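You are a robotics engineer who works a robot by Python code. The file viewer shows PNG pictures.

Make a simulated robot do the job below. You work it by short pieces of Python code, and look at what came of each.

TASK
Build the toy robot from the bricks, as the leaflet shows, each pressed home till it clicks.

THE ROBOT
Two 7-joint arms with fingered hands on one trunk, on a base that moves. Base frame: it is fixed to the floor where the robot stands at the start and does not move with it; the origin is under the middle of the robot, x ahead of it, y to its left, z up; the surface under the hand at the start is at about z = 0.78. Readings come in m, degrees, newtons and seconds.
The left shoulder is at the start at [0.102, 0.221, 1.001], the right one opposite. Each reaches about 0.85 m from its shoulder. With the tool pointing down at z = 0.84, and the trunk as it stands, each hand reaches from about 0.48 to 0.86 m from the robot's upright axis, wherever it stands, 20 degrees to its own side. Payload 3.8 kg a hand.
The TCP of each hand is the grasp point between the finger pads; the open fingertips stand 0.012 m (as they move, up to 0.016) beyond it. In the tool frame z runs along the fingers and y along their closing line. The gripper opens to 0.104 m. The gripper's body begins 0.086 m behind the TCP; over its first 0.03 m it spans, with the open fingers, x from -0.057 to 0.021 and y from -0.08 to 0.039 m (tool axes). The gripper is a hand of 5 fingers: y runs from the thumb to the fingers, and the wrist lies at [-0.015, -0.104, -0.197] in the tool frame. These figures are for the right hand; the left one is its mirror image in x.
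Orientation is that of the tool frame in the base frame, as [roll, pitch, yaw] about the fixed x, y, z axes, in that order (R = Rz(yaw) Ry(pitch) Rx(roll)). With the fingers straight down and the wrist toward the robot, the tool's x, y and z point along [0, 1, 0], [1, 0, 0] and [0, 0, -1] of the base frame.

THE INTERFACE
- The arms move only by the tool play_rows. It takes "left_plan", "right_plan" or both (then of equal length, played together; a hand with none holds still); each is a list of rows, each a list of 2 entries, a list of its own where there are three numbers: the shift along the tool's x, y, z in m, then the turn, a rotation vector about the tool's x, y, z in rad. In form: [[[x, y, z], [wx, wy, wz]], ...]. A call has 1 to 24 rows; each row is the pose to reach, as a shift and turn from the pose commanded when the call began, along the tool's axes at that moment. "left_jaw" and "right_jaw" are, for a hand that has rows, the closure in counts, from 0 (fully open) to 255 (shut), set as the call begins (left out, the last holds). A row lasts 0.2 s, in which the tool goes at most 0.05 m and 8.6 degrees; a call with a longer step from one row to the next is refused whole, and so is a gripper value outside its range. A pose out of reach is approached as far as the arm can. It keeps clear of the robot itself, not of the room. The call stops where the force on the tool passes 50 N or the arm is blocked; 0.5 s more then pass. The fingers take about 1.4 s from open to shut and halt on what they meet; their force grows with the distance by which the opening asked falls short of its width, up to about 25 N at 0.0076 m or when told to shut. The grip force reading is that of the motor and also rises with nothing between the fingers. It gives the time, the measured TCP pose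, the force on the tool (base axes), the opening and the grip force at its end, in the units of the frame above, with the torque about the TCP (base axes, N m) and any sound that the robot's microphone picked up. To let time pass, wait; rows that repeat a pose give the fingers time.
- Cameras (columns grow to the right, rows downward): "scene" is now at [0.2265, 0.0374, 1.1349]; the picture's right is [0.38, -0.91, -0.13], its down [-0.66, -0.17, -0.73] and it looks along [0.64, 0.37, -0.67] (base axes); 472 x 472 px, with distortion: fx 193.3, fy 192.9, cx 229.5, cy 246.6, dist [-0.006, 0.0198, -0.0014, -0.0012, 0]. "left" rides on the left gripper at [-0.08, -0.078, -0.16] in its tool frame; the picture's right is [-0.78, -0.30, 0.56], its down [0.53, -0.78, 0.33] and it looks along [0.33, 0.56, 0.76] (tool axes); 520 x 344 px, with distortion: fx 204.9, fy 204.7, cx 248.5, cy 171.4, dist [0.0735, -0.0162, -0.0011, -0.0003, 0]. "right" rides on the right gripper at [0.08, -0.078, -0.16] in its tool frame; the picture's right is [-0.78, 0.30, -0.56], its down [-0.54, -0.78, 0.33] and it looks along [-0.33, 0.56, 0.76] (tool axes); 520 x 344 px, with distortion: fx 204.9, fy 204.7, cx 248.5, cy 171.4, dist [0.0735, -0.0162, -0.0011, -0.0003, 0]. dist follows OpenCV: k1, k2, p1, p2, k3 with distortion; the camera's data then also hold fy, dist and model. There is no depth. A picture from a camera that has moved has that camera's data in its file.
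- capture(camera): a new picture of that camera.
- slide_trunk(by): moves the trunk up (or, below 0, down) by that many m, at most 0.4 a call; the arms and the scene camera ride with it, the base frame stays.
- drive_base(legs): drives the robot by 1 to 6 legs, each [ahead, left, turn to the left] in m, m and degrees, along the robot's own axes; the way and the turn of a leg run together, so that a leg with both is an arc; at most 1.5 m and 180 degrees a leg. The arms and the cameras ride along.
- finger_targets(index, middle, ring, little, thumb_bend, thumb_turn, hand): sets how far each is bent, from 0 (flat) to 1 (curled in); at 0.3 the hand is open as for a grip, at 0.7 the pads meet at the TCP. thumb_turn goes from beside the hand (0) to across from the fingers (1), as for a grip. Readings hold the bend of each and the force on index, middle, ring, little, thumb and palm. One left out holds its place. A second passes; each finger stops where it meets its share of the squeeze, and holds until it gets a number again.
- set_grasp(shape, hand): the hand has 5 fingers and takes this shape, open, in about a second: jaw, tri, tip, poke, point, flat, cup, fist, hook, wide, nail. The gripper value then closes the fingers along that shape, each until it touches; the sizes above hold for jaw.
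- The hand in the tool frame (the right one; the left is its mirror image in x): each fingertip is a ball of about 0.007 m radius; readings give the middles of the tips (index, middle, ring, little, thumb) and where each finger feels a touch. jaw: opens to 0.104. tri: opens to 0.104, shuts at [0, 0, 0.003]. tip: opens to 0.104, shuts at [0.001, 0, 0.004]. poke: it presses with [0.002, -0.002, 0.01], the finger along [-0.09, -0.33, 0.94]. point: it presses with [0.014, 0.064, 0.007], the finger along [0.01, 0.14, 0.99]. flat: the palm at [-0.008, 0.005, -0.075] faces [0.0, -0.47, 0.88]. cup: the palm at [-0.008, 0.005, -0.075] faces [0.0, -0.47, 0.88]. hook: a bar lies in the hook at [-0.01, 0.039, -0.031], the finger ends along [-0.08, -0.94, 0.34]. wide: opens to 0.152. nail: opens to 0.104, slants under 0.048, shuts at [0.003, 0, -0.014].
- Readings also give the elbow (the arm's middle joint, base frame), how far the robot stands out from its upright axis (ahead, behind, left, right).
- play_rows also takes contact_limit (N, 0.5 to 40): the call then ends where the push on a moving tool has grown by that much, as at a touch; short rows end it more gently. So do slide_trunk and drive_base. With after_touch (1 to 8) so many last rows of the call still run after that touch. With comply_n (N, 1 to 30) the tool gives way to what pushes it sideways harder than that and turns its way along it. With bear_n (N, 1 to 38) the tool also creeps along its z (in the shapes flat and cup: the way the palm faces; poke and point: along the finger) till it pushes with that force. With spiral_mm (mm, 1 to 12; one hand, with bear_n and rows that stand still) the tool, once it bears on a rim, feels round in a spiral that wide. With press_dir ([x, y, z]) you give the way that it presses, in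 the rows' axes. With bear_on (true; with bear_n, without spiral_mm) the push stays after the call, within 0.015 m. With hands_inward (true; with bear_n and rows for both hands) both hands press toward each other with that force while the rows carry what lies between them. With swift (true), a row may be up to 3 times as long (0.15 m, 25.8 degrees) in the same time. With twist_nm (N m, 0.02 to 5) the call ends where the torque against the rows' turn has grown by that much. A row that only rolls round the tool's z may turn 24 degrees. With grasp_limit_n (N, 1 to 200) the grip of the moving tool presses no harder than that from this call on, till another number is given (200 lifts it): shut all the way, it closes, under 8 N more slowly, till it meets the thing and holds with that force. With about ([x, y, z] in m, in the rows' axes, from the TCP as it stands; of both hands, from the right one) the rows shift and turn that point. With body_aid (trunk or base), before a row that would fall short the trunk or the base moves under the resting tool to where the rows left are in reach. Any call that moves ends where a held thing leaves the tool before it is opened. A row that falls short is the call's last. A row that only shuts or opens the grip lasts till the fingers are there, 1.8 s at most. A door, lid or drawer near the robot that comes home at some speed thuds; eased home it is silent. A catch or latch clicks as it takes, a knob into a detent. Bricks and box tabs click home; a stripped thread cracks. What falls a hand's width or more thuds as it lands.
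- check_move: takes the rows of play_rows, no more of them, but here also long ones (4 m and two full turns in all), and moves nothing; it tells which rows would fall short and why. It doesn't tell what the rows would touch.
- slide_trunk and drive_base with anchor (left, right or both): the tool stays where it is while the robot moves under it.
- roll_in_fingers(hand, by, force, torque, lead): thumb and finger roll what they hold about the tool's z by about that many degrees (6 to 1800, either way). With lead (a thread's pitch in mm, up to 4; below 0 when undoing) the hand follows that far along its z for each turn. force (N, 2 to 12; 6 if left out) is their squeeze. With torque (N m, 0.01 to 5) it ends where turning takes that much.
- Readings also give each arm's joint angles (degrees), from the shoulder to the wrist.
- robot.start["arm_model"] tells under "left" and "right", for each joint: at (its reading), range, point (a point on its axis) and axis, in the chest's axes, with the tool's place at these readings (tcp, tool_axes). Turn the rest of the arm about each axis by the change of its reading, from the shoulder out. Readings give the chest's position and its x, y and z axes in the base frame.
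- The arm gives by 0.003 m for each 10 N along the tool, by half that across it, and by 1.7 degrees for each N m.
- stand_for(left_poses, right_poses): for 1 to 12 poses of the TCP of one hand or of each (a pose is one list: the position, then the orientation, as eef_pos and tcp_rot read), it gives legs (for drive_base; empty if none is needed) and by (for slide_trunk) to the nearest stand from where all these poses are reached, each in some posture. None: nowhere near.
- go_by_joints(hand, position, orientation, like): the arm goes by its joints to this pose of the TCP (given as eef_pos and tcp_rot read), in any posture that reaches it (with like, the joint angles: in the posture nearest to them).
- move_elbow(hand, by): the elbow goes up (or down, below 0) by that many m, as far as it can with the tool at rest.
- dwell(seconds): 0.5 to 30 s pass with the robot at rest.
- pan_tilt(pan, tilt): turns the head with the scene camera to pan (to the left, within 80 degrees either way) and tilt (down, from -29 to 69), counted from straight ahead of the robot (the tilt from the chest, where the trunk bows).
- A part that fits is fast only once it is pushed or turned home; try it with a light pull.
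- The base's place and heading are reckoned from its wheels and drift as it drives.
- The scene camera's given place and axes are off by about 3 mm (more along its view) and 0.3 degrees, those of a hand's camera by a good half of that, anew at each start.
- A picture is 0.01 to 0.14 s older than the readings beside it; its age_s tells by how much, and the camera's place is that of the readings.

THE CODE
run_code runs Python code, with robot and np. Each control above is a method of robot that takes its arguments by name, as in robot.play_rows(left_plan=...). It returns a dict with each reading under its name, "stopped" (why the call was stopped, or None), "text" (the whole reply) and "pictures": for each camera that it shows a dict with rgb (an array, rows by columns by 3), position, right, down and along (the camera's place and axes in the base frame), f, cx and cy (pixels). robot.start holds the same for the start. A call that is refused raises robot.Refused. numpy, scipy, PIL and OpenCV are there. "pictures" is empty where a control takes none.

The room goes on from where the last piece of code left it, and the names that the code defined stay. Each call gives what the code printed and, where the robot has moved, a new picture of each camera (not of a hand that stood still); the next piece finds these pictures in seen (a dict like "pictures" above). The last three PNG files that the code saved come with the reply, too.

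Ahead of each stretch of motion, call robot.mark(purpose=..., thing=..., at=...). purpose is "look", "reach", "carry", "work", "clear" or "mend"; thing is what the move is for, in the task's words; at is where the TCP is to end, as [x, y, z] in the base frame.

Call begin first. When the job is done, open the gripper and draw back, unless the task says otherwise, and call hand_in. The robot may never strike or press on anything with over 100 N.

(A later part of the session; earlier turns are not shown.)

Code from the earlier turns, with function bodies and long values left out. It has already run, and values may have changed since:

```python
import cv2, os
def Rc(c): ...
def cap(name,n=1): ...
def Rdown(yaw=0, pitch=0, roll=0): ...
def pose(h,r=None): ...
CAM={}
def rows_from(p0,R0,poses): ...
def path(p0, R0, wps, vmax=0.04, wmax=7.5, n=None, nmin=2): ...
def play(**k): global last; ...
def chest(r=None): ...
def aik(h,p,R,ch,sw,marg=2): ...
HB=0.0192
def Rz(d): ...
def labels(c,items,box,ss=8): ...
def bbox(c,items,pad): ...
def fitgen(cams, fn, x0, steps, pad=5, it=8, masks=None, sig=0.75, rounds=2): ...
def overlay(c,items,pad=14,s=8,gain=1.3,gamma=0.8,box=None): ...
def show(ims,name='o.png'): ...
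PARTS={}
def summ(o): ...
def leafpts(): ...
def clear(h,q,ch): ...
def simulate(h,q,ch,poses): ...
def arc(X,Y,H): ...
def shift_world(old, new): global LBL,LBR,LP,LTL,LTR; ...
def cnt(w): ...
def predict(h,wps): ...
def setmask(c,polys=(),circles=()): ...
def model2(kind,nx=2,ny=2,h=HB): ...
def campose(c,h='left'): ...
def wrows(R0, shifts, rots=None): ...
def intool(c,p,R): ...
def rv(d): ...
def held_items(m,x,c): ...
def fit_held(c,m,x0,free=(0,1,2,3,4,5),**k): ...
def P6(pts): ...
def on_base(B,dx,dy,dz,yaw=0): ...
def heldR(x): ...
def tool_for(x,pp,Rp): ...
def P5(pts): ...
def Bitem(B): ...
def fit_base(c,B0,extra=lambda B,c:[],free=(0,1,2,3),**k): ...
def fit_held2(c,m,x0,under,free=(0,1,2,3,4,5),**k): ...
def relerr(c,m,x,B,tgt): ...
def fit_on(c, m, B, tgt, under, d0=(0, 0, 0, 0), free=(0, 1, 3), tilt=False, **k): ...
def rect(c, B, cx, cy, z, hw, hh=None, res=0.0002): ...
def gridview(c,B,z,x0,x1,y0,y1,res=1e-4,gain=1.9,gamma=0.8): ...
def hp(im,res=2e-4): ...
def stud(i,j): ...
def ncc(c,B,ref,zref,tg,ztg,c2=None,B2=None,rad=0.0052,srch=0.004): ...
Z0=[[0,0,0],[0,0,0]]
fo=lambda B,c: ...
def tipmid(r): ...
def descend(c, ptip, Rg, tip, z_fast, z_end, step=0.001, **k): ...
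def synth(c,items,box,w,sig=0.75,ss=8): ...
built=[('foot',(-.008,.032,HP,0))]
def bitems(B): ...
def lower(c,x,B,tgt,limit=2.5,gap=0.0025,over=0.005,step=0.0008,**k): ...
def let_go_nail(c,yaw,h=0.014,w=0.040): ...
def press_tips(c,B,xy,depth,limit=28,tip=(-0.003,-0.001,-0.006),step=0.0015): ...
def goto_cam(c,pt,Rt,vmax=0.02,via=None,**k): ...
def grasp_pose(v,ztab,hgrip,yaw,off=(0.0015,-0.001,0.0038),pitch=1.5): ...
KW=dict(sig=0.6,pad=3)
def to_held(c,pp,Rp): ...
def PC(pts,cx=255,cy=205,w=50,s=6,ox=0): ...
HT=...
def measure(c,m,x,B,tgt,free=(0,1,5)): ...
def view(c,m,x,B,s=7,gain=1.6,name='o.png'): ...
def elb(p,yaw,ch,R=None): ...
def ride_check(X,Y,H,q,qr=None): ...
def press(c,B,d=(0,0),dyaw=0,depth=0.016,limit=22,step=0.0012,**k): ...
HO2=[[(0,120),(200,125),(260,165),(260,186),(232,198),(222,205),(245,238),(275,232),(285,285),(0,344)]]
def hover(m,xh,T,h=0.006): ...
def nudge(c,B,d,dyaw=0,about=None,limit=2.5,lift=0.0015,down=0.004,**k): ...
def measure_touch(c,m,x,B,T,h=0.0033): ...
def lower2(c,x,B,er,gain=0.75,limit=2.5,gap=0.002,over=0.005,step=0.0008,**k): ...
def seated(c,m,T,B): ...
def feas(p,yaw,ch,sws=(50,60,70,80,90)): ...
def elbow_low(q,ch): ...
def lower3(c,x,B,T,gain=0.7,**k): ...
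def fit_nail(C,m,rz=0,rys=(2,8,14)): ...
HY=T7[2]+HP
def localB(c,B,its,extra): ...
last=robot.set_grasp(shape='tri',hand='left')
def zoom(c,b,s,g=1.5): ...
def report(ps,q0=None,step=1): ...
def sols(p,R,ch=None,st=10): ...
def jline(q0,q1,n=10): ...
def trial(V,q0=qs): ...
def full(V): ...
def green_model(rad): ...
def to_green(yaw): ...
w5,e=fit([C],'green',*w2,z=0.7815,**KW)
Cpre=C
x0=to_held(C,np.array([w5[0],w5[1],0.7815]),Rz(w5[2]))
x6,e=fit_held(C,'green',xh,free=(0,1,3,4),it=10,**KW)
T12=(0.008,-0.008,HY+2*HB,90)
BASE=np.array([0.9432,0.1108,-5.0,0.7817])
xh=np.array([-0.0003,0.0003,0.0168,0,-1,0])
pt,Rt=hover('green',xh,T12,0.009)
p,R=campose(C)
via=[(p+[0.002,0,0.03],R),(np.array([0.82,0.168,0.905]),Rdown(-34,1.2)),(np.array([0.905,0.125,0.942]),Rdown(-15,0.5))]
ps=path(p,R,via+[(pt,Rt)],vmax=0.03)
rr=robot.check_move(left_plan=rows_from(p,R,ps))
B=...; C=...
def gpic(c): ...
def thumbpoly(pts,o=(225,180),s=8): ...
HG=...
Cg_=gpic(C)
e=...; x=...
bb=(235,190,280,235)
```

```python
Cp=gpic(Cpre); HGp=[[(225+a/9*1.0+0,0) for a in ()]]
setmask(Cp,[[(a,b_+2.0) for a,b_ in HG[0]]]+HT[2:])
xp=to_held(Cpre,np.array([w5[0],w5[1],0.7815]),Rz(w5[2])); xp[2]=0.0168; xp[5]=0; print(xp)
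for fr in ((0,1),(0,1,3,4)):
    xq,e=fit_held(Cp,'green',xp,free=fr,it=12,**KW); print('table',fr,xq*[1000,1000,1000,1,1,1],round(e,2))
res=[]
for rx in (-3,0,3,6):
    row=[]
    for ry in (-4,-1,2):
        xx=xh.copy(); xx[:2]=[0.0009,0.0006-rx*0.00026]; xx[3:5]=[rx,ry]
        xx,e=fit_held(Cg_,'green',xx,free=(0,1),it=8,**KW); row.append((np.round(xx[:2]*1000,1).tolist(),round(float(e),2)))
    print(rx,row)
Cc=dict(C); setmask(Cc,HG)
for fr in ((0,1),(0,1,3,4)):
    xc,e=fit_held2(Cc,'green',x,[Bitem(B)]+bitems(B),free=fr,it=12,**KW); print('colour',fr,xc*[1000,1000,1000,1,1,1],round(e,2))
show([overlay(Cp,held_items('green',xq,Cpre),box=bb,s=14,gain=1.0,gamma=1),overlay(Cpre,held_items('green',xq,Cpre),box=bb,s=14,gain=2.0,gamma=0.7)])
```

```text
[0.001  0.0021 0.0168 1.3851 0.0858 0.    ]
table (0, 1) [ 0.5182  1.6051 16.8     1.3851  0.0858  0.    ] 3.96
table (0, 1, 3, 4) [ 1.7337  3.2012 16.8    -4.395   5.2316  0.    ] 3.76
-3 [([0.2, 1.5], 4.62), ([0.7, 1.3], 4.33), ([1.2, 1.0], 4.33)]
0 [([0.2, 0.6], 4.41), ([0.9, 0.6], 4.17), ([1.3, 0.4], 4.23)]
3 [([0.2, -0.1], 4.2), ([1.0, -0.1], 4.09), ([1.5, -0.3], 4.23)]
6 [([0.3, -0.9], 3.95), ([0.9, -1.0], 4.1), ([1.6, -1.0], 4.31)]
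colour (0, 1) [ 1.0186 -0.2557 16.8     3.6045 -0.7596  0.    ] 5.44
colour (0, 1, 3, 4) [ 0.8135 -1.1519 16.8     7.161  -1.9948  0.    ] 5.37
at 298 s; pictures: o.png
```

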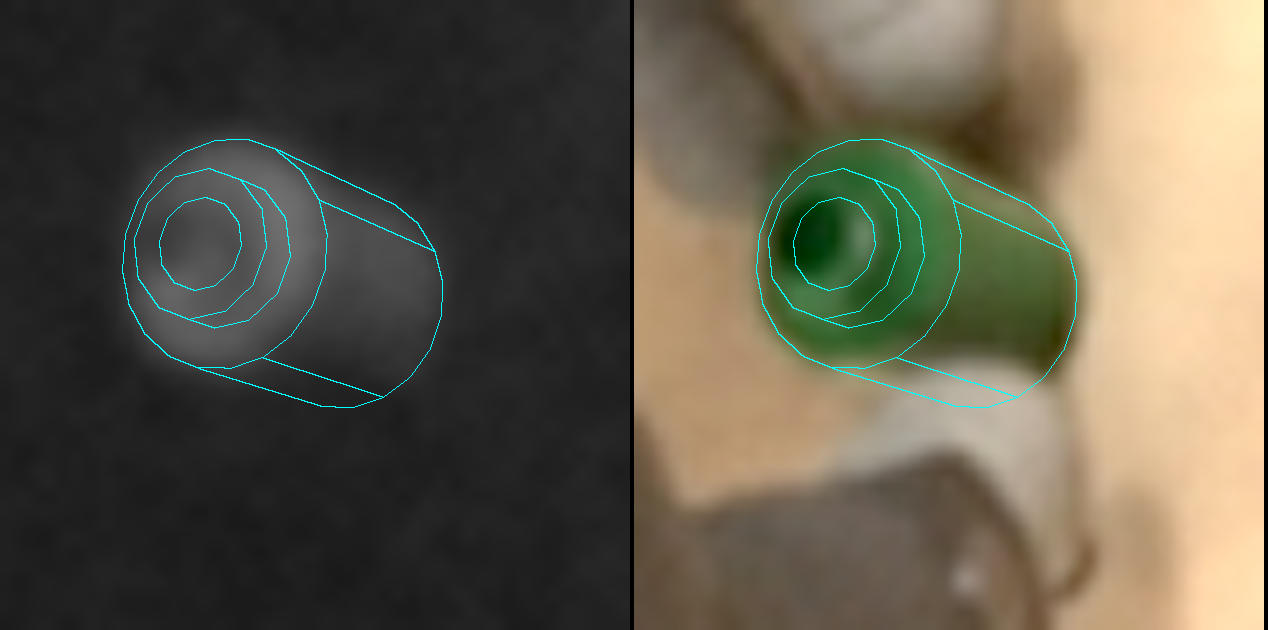

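```python
x2=np.array([0.0008,-0.0005,0.0168,4.2,-1.2,0])
B2=localB(C,B,bitems(B)[6:],held_items('green',x2,C))
er=relerr(C,'green',x2,B2,T12); print(er)
B3=B2.copy(); B3[:2]+=0.2*(Rz(B2[2])@[er[0][0],er[0][1],0])[:2]/1000
robot.mark(purpose='work',thing='green 1x1 round brick',at=[float(a) for a in tool_for(x2,*on_base(B2,*T12))[0]])
r=lower(C,x2,B3,T12,limit=2.5)
C=cap('left'); setmask(C,HG+HT[:2])
B,e=fit_base(C,B2,lambda B,c:bitems(B)+held_items('green',x2,c),**KW); print(B,e)
Cg_=gpic(C); setmask(Cg_,HG)
for fr in ((0,1),(0,1,3,4)):
    x,e=fit_held(Cg_,'green',x2,free=fr,it=12,**KW); print(fr,x*[1000,1000,1000,1,1,1],round(e,2),relerr(C,'green',x,B,T12))
its=[Bitem(B)]+bitems(B)+[('green',*on_base(B,T12[0],T12[1],T12[2]+0.0033,0))]; bb=(230,185,300,250)
show([overlay(C,its,box=bb,s=10,gain=2.0,gamma=0.7),zoom(C,bb,10,2.2)])
```

```text
local B [ 0.9414  0.1136 -5.0868  0.7817] [-0.1527 -0.0147  0.0594  0.    ] 4.59
(array([ 1.5258,  0.9858, 12.5785]), array([4.0832, 0.2403, 0.102 ]))
t 300.2 stopped: stopped in row 8 (left hand): the force on the tool changed by as much as was asked; the commanded pose now lies on the row's line, as far along as the tool got
left [0.9473, 0.1037, 0.9144] [176.2, -1.4, 85.1] F [0.1, 0.0, -0.5] T [0.01, 0.04, 0.0] open 0.0094 grip 8.0 ff [3.5, 5.1, 0.0, 0.0, 7.3, 0.0]
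  joints [143.2, 70.5, -112.7, 109.6, 69.9, -72.3, 55.9] elbow [0.6328, 0.3842, 1.0659]
  >> left_touch: [[-0.004, 0.0061, 0.004], [0.0063, 0.0069, 0.0037], -, -, [0.0, -0.0074, 0.003]]
  >> left joints allow a turn about the tool's z of: [150.0, -140.0]
  >> stopped in row 8 (left hand): the force on the tool changed by as much as was asked; the commanded pose now lies on the row's line, as far along as the tool got
[ 0.942   0.1131 -5.0787  0.7828] 4.434473557455207
(0, 1) [ 0.8071 -0.3978 16.8     4.2    -1.2     0.    ] 4.19 (array([-0.3403, -0.1107,  2.0876]), array([ 0.2596, -0.2176,  0.0452]))
(0, 1, 3, 4) [ 0.8441 -0.4505 16.8     4.3069 -1.0501  0.    ] 4.17 (array([-0.3928, -0.0737,  2.0849]), array([ 0.3665, -0.3673,  0.0516]))
at 300 s; pictures: scene, left, o.png
```

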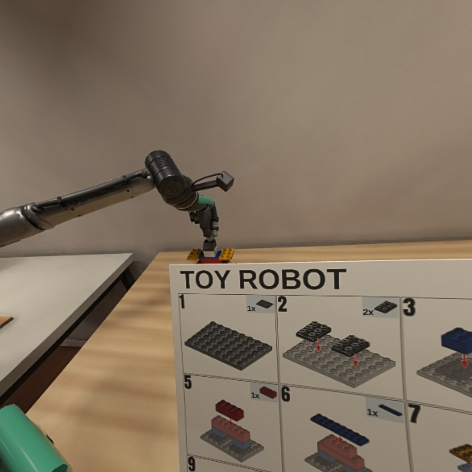

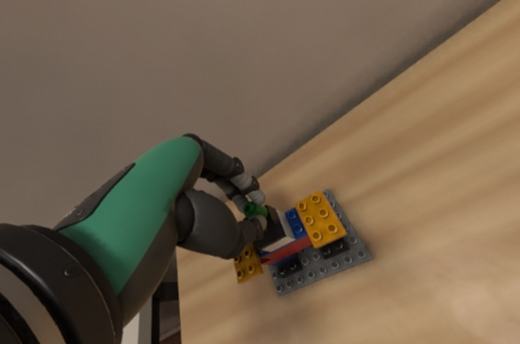

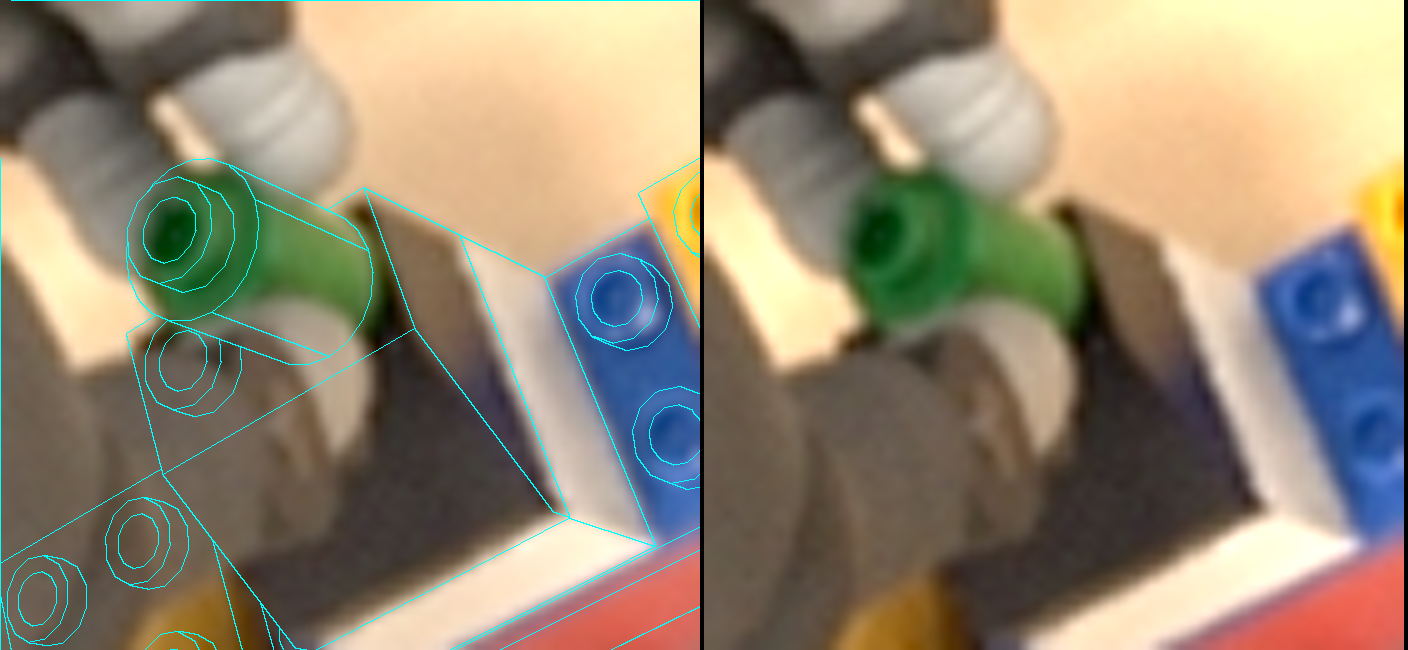

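```python
pb=pose('left')[0].copy()
r=press(C,B,d=(0.0003,0.0001),depth=0.015,limit=18,step=0.0012,grasp_limit_n=18)
C=cap('left'); setmask(C,HG+HT[:2])
B,e=fit_base(C,B,lambda B,c:bitems(B)+[('green',*on_base(B,*T12))],**KW); print(B,e)
Cg_=gpic(C); setmask(Cg_,HG)
for h in (0,0.0033):
    d,e,it=fit_on(Cg_,'green',B,T12,[],(0,0,h,0),free=(0,1),**KW); print(h,d*[1000,1000,1000,1,1,1],e)
its=[Bitem(B)]+bitems(B)+[('green',*on_base(B,*T12))]
show([overlay(C,its,box=bb,s=10,gain=2.0,gamma=0.7),zoom(C,bb,10,2.2)])
```

```text
t 302.9 stopped: None
left [0.9484, 0.1032, 0.9109] [175.2, -1.1, 85.1] F [-0.8, 2.0, 16.3] T [0.02, -0.01, 0.02] open 0.0074 grip 17.7 ff [9.6, 14.2, 0.0, 0.0, 18.9, 0.1]
  joints [142.1, 70.8, -112.7, 110.1, 68.3, -71.2, 56.7] elbow [0.63, 0.3856, 1.0639]
  >> left_touch: [[-0.0052, 0.0057, 0.0028], [0.0061, 0.0079, 0.0032], -, -, [0.0017, -0.0058, 0.0034]]
  >> left joints allow a turn about the tool's z of: [150.0, -140.0]
  >> heard: click
[ 0.9442  0.1128 -4.8243  0.7821] 4.795781419277809
0 [-0.614  -0.7356  0.      0.      0.      0.    ] 4.973932799611603
0.0033 [-2.6882 -2.0885  3.3     0.      0.      0.    ] 4.631714988970395
at 303 s; pictures: scene, left, o.png
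```

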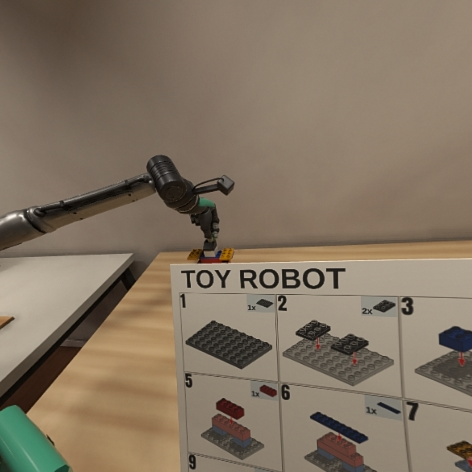

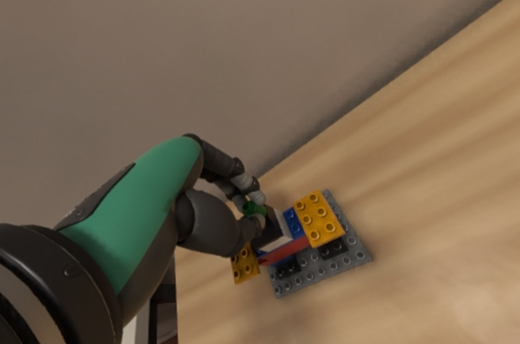

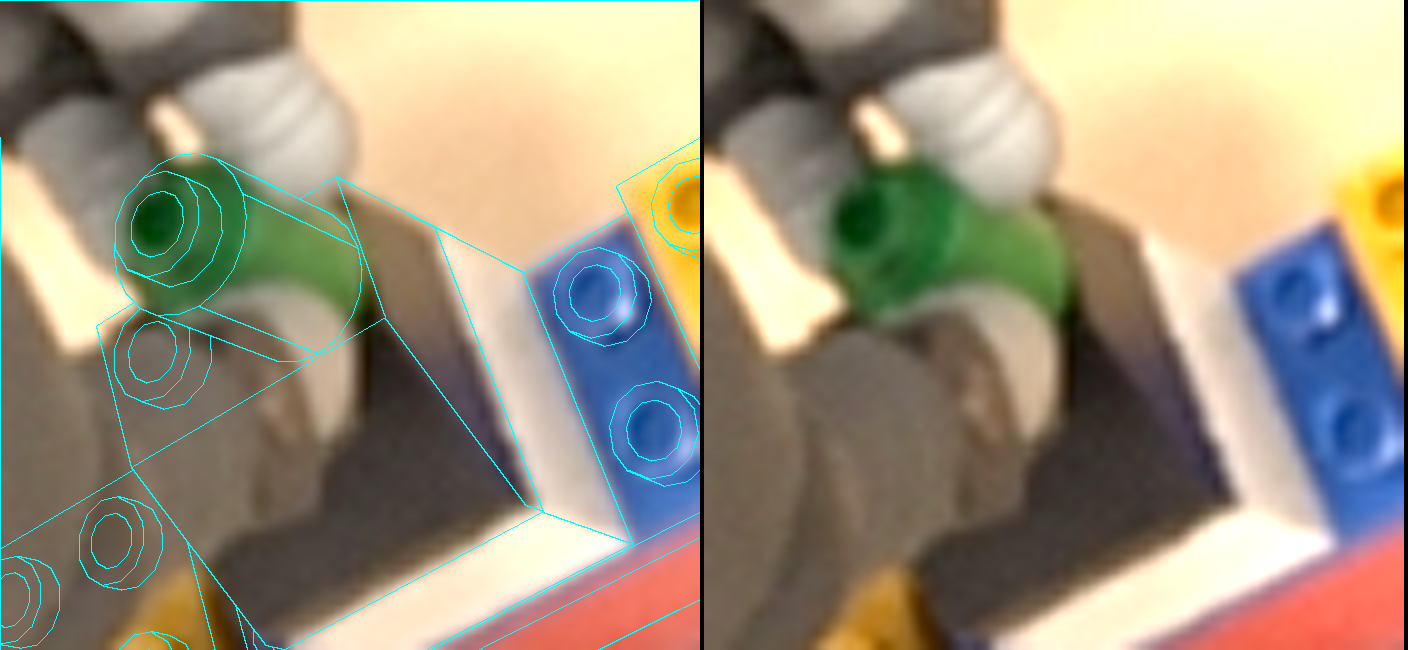

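```python
built.append(('green',T12)); BASE=B.copy()
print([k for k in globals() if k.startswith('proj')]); 
def fakecam(p,R):
    c=dict(C); M=(R@CAM['left'][1].T).T; c['position']=p+R@CAM['left'][0]; c['right'],c['down'],c['along']=M[0],M[1],M[2]; return c
print(np.abs(Rc(fakecam(*campose(C)))-Rc(C)).max())
its=[Bitem(B)]+bitems(B)
for pp,yw in (((0.80,0.20,0.90),-45),((0.80,0.22,0.90),-30),((0.80,0.24,0.92),-20),((0.82,0.24,0.92),-10),((0.79,0.22,0.88),-35),((0.82,0.22,0.94),-15)):
    c=fakecam(np.array(pp),Rdown(yw,1.5)); q=[q for q in aik('left',np.array(pp),Rdown(yw,1.5),chest(),80)]
    print(pp,yw,bbox(c,its,0),[a.round().tolist() for a in q[:1]],(clear('left',q[0],chest()).min()*1000).round() if q else None)
```

```text
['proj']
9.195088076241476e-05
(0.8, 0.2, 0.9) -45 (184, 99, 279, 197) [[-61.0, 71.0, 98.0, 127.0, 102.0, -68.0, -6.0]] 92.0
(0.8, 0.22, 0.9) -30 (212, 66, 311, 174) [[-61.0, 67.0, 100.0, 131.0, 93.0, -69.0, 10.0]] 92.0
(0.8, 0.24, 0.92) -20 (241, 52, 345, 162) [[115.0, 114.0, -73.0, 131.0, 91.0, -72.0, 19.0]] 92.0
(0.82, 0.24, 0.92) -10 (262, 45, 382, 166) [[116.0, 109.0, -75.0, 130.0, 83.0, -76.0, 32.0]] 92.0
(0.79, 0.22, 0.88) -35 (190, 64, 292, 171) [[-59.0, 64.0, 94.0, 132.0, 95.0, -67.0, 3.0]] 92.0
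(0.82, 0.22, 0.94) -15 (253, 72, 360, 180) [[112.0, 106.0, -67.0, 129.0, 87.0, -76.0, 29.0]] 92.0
at 303 s; pictures: none, as the robot has not moved
```

```python
p0,R0=pose('left'); pc=pb+Rz(B[2])@[0.0003,0.0001,0]+[0,0,-0.0144]; print(p0,pc)
pe=np.array([0.80,0.23,0.915])
robot.mark(purpose='clear',thing='toy robot',at=pe.tolist())
ps=[(pc+[0,0,0.0075],R0),(pc+[0,0,0.0108],R0),(pc+[0,0,0.012],R0),(pc+[0,0,0.018],R0),(pc+[0,0,0.032],R0)]+path(pc+[0,0,0.046],R0,[(np.array([0.89,0.15,0.962]),Rdown(-13,3)),(pe,Rdown(-25,1.5))],vmax=0.03)
rr=robot.check_move(left_plan=rows_from(pc,R0,ps)); print(len(ps),rr['text'][:60])
if 'every row' in rr['text']:
    r=play(left_plan=rows_from(pc,R0,ps),left_jaw=0)
    C=cap('left'); setmask(C,HO2)
    B,e=fit_base(C,BASE,lambda B,c:bitems(B),**KW); print(B,e)
    its=[Bitem(B)]+bitems(B); bb=bbox(C,its,8)
    show([overlay(C,its,box=bb,s=6,gain=1.4),zoom(C,bb,6,1.4)])
```

```text
[0.9484 0.1032 0.9109] [0.9476 0.1038 0.9   ]
13 every row is in reach
left fingertips at the last pose, as n
t 306.0 stopped: None
left [0.8007, 0.2289, 0.9179] [179.1, 0.2, 65.0] F [-0.1, 0.6, 0.2] T [-0.05, 0.0, -0.03] open 0.0995 grip 0.1 ff [0.0, 0.0, 0.1, 0.0, 0.0, 0.0]
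  joints [148.7, 112.2, -100.4, 130.7, 87.0, -83.3, 14.7] elbow [0.4828, 0.4545, 0.9462]
  >> left joints allow a turn about the tool's z of: [140.0, -70.0]
[ 0.9458  0.114  -4.751   0.7821] 5.191696187311402
at 306 s; pictures: scene, left, o.png
```

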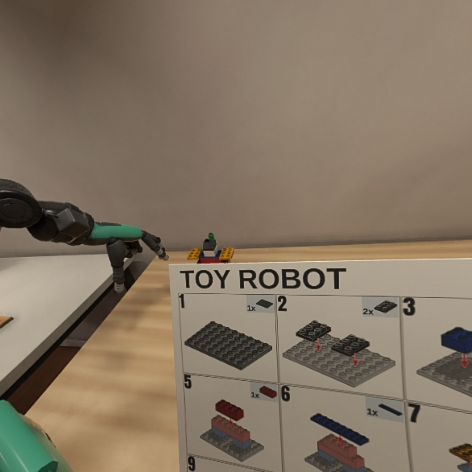

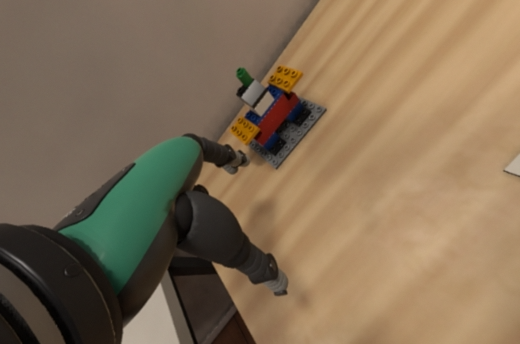

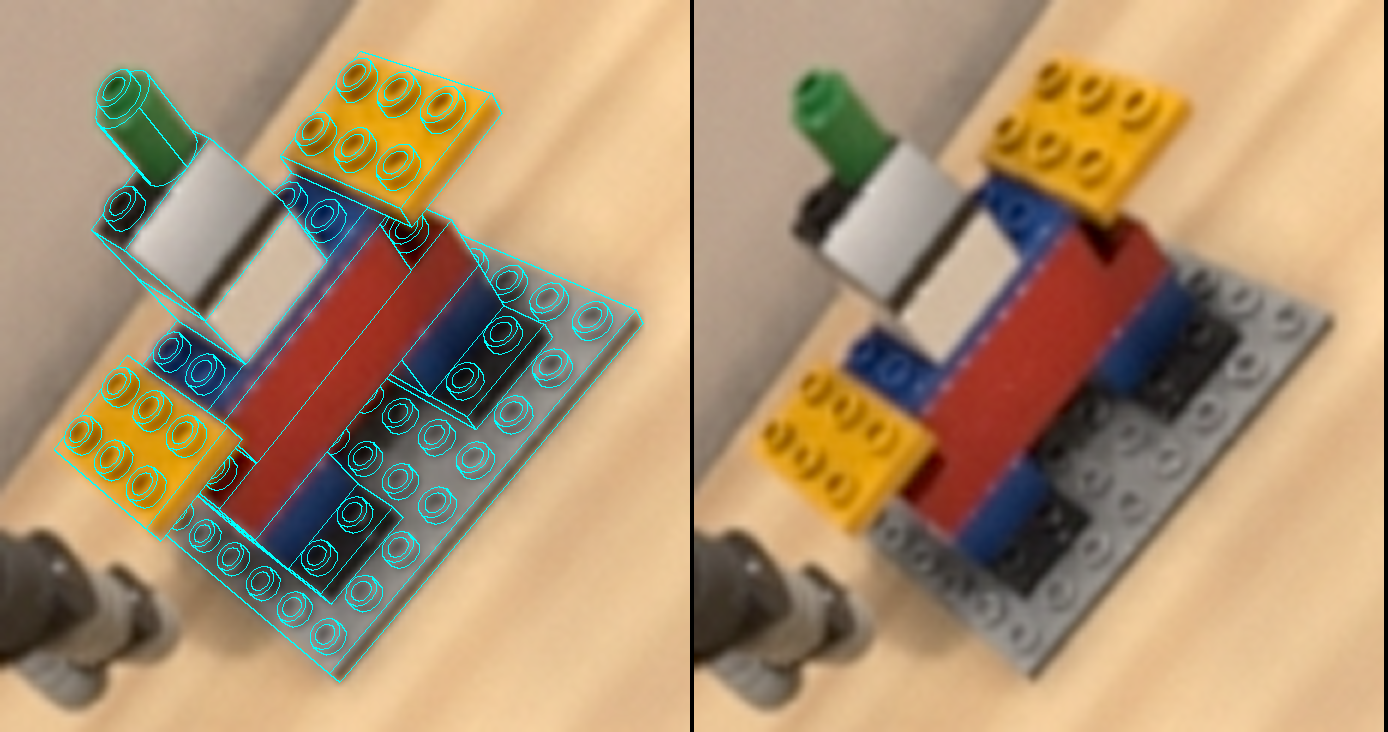

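```python
allb=list(built)
for i,(m,T) in enumerate(allb):
    def fn(v,c,i=i):
        o=[Bitem(B)]
        for j,(mm,TT) in enumerate(allb):
            t=np.r_[TT,0][:4].astype(float); t[2]+=v[0] if j==i else 0; o.append((mm,*on_base(B,*t)))
        return o
    wgt=cv2.dilate((labels(C,[(m,*on_base(B,*T))],(0,0,520,344),1)>0).astype(np.uint8),np.ones((5,5),np.uint8))*C['mask']
    v,e=fitgen([C],fn,[0.001],[4e-4],masks=[wgt],**KW); print(m,np.round(T,4),'dz mm %.1f'%(v[0]*1000))
print('base moved',(B[:2]-PARTS['base'][1][:2])*1000,B[2]-PARTS['base'][1][2])
```

```text
foot [-0.008   0.032   0.0064  0.    ] dz mm 0.1
foot [-0.008  -0.032   0.0064  0.    ] dz mm 0.3
b22 [ 0.     -0.032   0.0128  0.    ] dz mm 2.0
b22 [ 0.      0.032   0.0128 90.    ] dz mm 1.3
r6 [0.    0.    0.032 0.   ] dz mm -1.0
r4 [0.     0.     0.0512 0.    ] dz mm -1.9
p8 [0.     0.     0.0704 0.    ] dz mm -0.7
foot [-0.008  -0.048   0.0768  0.    ] dz mm 0.1
foot [-0.008   0.048   0.0768  0.    ] dz mm -0.1
b22 [ 0.      0.      0.0768 90.    ] dz mm -0.5
slope [0.    0.    0.096 0.   ] dz mm 0.2
green [ 0.008  -0.008   0.1152 90.    ] dz mm 0.0
base moved [7.0165 0.808 ] -1.5031042413390296
at 306 s; pictures: none, as the robot has not moved
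```

Request:
hand_in()

```text
Handed in.
```

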